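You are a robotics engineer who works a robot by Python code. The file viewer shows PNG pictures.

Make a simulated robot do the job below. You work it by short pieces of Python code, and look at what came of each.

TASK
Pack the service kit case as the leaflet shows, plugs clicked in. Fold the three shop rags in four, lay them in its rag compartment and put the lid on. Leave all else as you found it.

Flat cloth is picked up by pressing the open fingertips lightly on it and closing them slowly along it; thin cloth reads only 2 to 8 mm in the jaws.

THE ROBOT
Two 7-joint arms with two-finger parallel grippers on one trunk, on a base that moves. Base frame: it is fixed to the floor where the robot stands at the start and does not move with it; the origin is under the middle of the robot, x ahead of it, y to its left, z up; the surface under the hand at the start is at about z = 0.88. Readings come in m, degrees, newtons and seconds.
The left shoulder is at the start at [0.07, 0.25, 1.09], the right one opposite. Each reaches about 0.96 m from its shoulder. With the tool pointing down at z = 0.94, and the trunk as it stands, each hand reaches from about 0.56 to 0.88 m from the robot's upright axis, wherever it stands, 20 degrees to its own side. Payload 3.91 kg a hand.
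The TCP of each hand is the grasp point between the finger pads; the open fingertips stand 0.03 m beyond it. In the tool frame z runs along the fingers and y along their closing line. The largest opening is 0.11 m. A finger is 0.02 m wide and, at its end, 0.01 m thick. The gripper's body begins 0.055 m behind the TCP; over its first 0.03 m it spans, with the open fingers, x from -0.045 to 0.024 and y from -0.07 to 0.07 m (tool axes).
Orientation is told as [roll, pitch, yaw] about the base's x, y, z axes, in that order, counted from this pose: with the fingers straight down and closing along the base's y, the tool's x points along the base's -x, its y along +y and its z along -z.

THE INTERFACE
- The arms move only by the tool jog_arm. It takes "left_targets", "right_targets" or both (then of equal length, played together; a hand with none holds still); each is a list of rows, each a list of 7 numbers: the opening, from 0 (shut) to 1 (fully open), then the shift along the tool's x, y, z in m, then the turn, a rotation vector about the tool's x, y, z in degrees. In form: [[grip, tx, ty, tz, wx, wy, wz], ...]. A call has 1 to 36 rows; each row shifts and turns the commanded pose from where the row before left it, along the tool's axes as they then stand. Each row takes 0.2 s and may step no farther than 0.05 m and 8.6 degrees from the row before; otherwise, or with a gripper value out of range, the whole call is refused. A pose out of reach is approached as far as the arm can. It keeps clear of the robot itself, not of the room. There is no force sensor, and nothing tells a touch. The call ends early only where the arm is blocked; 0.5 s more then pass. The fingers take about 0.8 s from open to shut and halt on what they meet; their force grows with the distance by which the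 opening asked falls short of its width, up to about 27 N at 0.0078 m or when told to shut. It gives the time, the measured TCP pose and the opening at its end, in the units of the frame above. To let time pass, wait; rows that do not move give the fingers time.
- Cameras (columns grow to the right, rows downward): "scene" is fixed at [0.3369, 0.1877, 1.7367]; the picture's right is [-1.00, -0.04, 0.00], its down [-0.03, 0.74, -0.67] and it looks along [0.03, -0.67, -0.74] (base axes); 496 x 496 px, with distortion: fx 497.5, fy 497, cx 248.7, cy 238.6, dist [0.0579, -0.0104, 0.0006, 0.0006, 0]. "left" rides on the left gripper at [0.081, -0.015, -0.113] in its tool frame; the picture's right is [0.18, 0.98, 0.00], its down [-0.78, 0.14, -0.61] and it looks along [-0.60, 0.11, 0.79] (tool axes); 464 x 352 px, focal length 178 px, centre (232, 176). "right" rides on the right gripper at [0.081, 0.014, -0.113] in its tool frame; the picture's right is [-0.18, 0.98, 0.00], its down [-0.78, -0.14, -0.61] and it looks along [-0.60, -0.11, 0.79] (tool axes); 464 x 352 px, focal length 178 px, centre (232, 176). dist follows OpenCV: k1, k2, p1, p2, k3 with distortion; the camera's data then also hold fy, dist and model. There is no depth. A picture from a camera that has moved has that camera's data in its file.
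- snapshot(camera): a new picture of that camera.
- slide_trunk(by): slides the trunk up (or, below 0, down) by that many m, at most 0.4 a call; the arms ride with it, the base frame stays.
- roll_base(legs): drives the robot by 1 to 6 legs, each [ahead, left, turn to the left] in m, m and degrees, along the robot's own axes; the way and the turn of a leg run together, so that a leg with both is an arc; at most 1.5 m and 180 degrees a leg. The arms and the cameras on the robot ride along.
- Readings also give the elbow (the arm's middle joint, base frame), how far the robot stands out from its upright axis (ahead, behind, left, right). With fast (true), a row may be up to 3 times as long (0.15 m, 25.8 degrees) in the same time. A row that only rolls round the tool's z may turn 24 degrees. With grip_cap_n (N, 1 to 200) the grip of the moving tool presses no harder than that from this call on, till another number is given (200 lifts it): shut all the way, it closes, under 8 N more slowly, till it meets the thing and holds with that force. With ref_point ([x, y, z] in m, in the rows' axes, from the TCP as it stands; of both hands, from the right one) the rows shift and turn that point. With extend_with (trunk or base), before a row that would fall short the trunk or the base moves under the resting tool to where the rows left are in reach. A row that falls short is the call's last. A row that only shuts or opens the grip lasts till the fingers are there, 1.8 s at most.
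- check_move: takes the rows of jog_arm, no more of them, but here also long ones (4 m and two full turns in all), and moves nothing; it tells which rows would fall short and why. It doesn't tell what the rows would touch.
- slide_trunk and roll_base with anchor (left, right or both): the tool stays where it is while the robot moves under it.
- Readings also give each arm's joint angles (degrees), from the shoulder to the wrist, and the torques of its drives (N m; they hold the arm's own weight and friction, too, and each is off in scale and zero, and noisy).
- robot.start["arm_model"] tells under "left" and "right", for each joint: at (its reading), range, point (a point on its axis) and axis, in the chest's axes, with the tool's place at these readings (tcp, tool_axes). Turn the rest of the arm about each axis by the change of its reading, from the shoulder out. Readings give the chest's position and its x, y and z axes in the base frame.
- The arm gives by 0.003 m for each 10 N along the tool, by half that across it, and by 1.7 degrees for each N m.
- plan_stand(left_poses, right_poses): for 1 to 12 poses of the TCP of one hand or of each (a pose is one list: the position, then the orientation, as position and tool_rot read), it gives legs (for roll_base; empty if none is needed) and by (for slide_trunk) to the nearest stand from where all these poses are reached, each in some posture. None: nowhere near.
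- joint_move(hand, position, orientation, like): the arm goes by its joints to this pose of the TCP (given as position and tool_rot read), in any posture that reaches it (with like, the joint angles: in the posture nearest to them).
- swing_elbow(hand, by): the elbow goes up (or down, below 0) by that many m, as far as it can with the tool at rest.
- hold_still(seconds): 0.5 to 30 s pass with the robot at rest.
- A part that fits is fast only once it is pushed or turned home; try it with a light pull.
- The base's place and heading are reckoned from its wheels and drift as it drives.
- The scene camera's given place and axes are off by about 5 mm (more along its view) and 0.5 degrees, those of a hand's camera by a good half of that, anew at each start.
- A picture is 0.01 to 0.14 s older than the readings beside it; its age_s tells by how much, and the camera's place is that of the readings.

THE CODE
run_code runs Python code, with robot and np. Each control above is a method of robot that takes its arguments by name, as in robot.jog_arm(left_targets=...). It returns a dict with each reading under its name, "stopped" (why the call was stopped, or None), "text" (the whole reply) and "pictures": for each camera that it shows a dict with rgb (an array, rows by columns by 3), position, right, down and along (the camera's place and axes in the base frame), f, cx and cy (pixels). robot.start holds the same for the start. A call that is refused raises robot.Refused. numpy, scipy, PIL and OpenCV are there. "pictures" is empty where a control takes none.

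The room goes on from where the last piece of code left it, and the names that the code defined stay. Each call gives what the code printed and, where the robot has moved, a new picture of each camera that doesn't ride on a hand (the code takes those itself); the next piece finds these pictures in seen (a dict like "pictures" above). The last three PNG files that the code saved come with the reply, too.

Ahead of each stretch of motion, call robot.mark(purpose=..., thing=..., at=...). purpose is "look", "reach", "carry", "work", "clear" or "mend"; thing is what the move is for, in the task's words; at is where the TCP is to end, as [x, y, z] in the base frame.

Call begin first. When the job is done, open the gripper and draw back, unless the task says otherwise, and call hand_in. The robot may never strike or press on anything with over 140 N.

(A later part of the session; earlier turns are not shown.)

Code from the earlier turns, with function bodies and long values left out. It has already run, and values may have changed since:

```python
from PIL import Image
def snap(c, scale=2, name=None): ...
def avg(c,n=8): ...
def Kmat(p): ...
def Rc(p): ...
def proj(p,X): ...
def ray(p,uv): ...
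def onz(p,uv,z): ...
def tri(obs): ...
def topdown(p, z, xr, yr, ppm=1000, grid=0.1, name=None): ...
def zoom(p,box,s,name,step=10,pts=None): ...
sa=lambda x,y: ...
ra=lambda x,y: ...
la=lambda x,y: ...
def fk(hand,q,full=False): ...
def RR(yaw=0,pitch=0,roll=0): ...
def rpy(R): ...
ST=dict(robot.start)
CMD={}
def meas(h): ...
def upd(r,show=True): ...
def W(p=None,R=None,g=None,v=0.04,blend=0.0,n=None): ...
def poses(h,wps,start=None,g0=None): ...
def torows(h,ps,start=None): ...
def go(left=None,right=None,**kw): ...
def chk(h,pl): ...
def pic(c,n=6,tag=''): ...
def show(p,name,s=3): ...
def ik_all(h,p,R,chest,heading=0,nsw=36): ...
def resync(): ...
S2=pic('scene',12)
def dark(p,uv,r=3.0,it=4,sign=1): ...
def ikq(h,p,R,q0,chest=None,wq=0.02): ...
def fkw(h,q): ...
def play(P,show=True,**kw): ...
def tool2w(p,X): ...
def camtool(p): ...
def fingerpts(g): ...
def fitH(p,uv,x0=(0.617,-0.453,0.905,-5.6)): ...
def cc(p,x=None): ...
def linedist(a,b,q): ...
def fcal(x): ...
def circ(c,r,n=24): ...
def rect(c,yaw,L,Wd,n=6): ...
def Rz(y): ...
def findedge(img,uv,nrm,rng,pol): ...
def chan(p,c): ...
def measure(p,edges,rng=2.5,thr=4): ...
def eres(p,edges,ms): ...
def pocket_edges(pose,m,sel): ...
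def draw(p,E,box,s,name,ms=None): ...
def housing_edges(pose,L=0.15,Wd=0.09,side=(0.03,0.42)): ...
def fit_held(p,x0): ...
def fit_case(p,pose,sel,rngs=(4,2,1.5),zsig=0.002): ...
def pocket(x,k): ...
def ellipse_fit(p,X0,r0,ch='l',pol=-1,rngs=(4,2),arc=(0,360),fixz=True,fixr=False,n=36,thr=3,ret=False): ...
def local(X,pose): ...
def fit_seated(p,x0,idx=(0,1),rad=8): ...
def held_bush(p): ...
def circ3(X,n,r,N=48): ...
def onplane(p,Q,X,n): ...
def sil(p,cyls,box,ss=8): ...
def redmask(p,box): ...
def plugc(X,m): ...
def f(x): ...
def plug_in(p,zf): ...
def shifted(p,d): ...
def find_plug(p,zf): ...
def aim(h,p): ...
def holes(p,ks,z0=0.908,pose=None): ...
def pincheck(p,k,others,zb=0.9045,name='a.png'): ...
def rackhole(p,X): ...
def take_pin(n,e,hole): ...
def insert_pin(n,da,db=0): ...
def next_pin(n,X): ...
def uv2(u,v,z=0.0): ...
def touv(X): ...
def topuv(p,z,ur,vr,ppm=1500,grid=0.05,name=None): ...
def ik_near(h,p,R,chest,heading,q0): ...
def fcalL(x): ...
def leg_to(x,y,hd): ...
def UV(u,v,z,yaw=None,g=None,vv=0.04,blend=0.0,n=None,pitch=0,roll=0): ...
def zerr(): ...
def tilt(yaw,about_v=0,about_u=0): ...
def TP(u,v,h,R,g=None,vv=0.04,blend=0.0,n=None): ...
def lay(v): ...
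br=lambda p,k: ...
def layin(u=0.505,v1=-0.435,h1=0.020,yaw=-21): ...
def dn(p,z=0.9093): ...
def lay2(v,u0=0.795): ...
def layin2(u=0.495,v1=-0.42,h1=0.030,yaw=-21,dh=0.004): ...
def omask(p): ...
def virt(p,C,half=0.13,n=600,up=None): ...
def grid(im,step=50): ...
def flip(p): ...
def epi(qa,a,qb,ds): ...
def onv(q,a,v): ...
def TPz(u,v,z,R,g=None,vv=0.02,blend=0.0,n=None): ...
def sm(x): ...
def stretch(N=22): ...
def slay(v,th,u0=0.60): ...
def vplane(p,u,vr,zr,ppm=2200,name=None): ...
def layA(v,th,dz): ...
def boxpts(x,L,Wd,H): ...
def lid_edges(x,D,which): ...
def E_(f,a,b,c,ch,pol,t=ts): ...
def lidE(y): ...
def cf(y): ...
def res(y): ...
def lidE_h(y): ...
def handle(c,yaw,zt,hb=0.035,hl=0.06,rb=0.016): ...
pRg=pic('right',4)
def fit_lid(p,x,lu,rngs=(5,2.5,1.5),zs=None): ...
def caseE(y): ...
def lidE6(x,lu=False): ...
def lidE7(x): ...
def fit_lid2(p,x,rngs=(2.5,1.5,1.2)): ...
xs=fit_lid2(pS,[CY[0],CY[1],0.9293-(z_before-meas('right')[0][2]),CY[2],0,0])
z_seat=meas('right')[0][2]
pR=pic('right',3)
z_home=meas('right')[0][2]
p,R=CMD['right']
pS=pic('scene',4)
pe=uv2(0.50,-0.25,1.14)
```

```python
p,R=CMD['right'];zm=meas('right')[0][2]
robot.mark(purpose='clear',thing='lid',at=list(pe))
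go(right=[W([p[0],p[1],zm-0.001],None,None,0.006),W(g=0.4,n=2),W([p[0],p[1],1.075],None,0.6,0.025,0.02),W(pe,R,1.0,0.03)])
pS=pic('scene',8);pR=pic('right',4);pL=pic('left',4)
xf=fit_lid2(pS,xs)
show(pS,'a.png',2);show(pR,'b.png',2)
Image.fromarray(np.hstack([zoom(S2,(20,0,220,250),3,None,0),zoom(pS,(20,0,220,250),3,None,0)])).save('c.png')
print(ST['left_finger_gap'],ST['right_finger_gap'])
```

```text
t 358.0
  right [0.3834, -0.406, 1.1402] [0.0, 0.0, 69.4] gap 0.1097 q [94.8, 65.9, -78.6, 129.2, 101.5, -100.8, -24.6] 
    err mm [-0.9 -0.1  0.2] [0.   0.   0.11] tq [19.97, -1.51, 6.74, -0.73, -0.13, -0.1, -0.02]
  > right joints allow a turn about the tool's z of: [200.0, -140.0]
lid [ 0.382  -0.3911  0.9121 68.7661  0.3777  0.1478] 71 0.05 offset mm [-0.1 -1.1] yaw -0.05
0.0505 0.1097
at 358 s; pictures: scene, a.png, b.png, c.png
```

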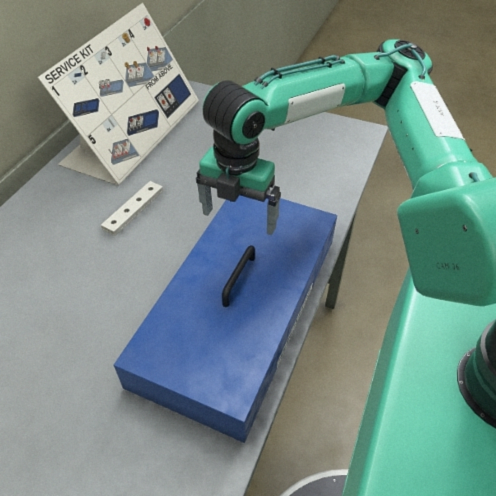

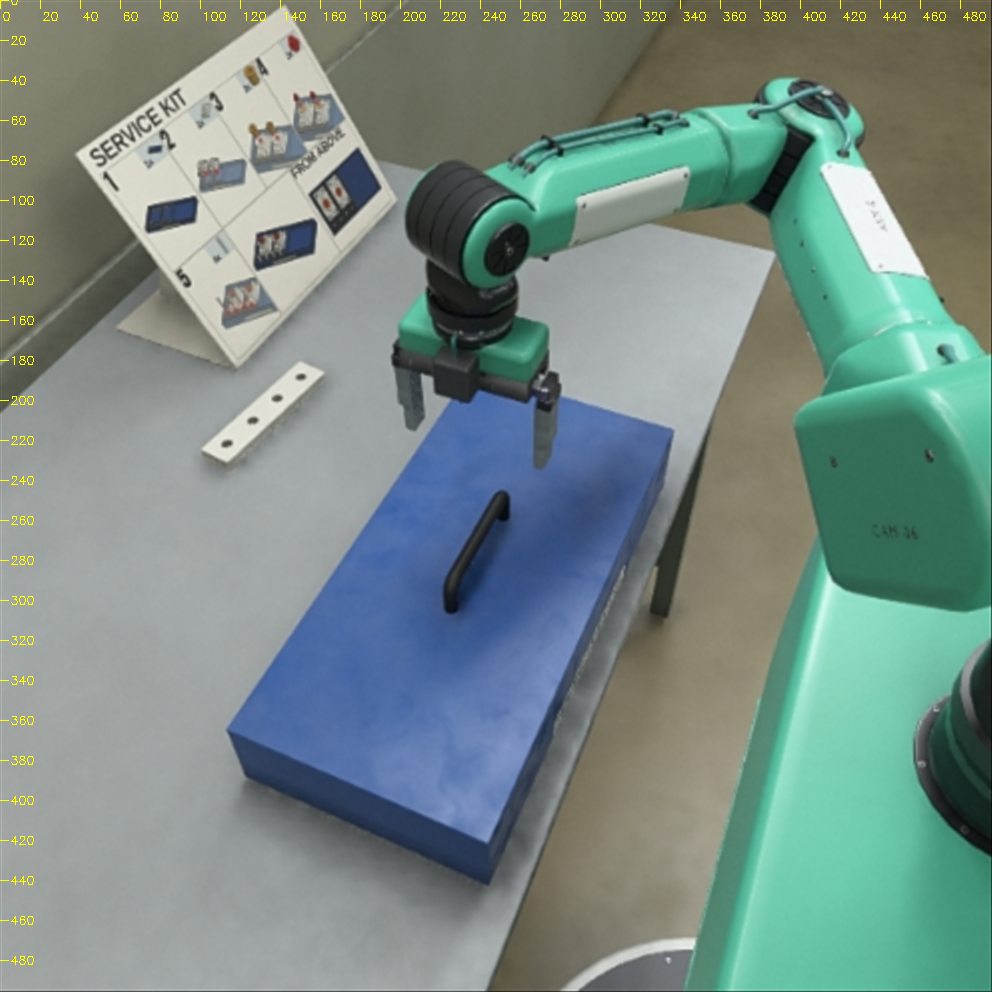

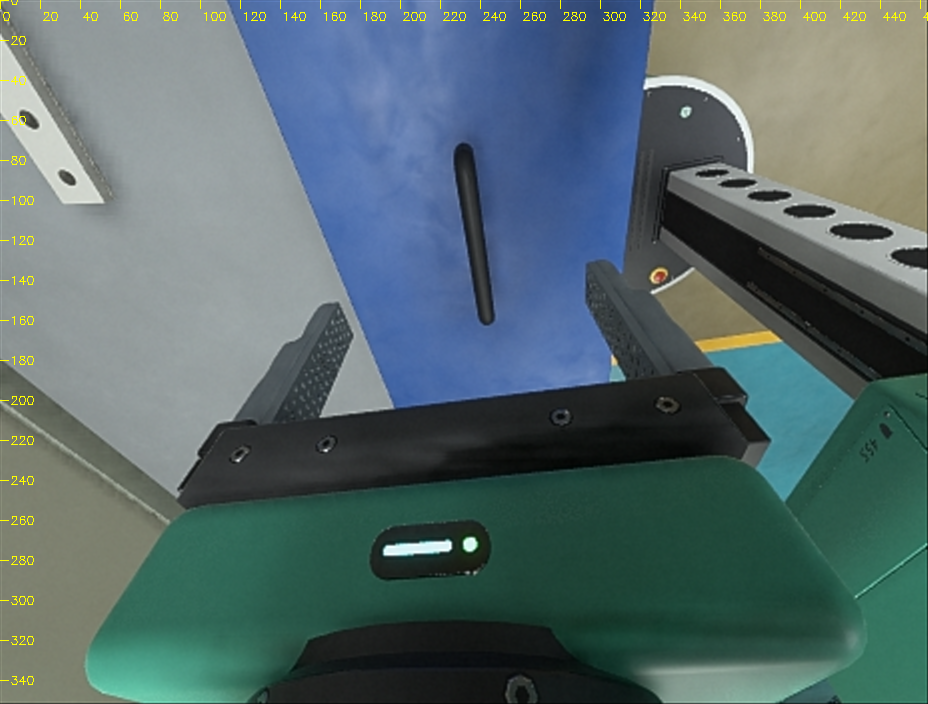

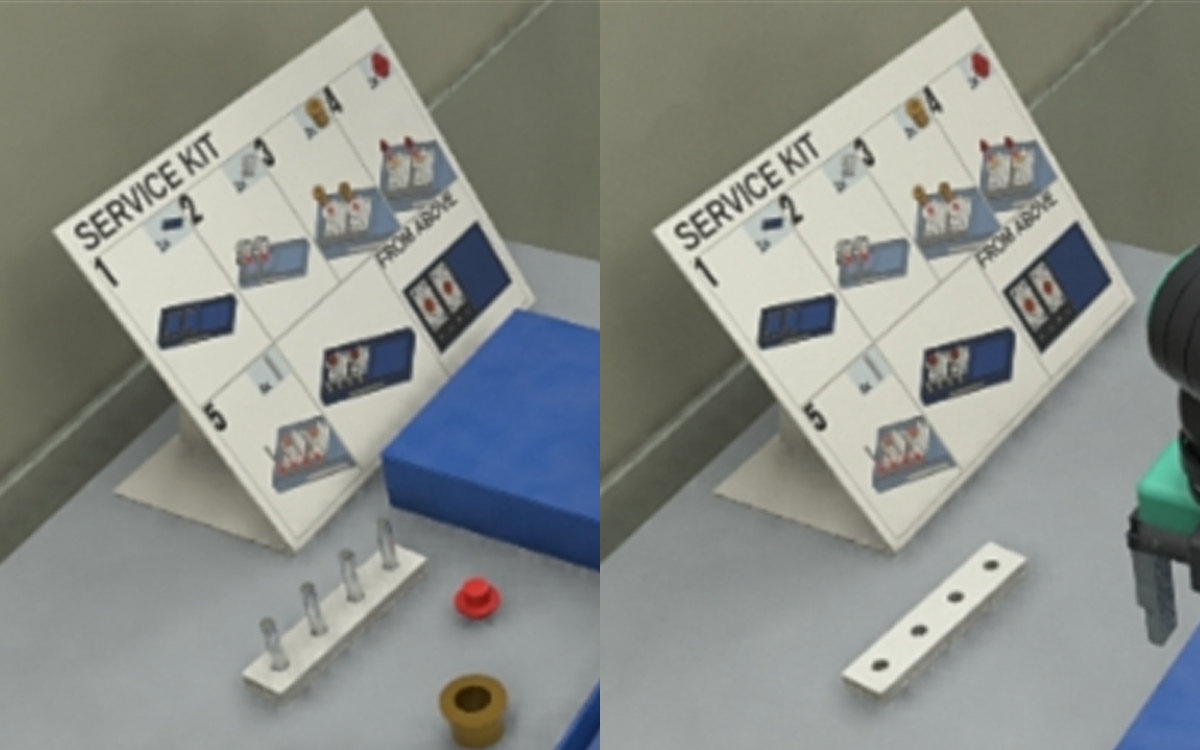

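Request:
hand_in()

```text
Handed in.
```

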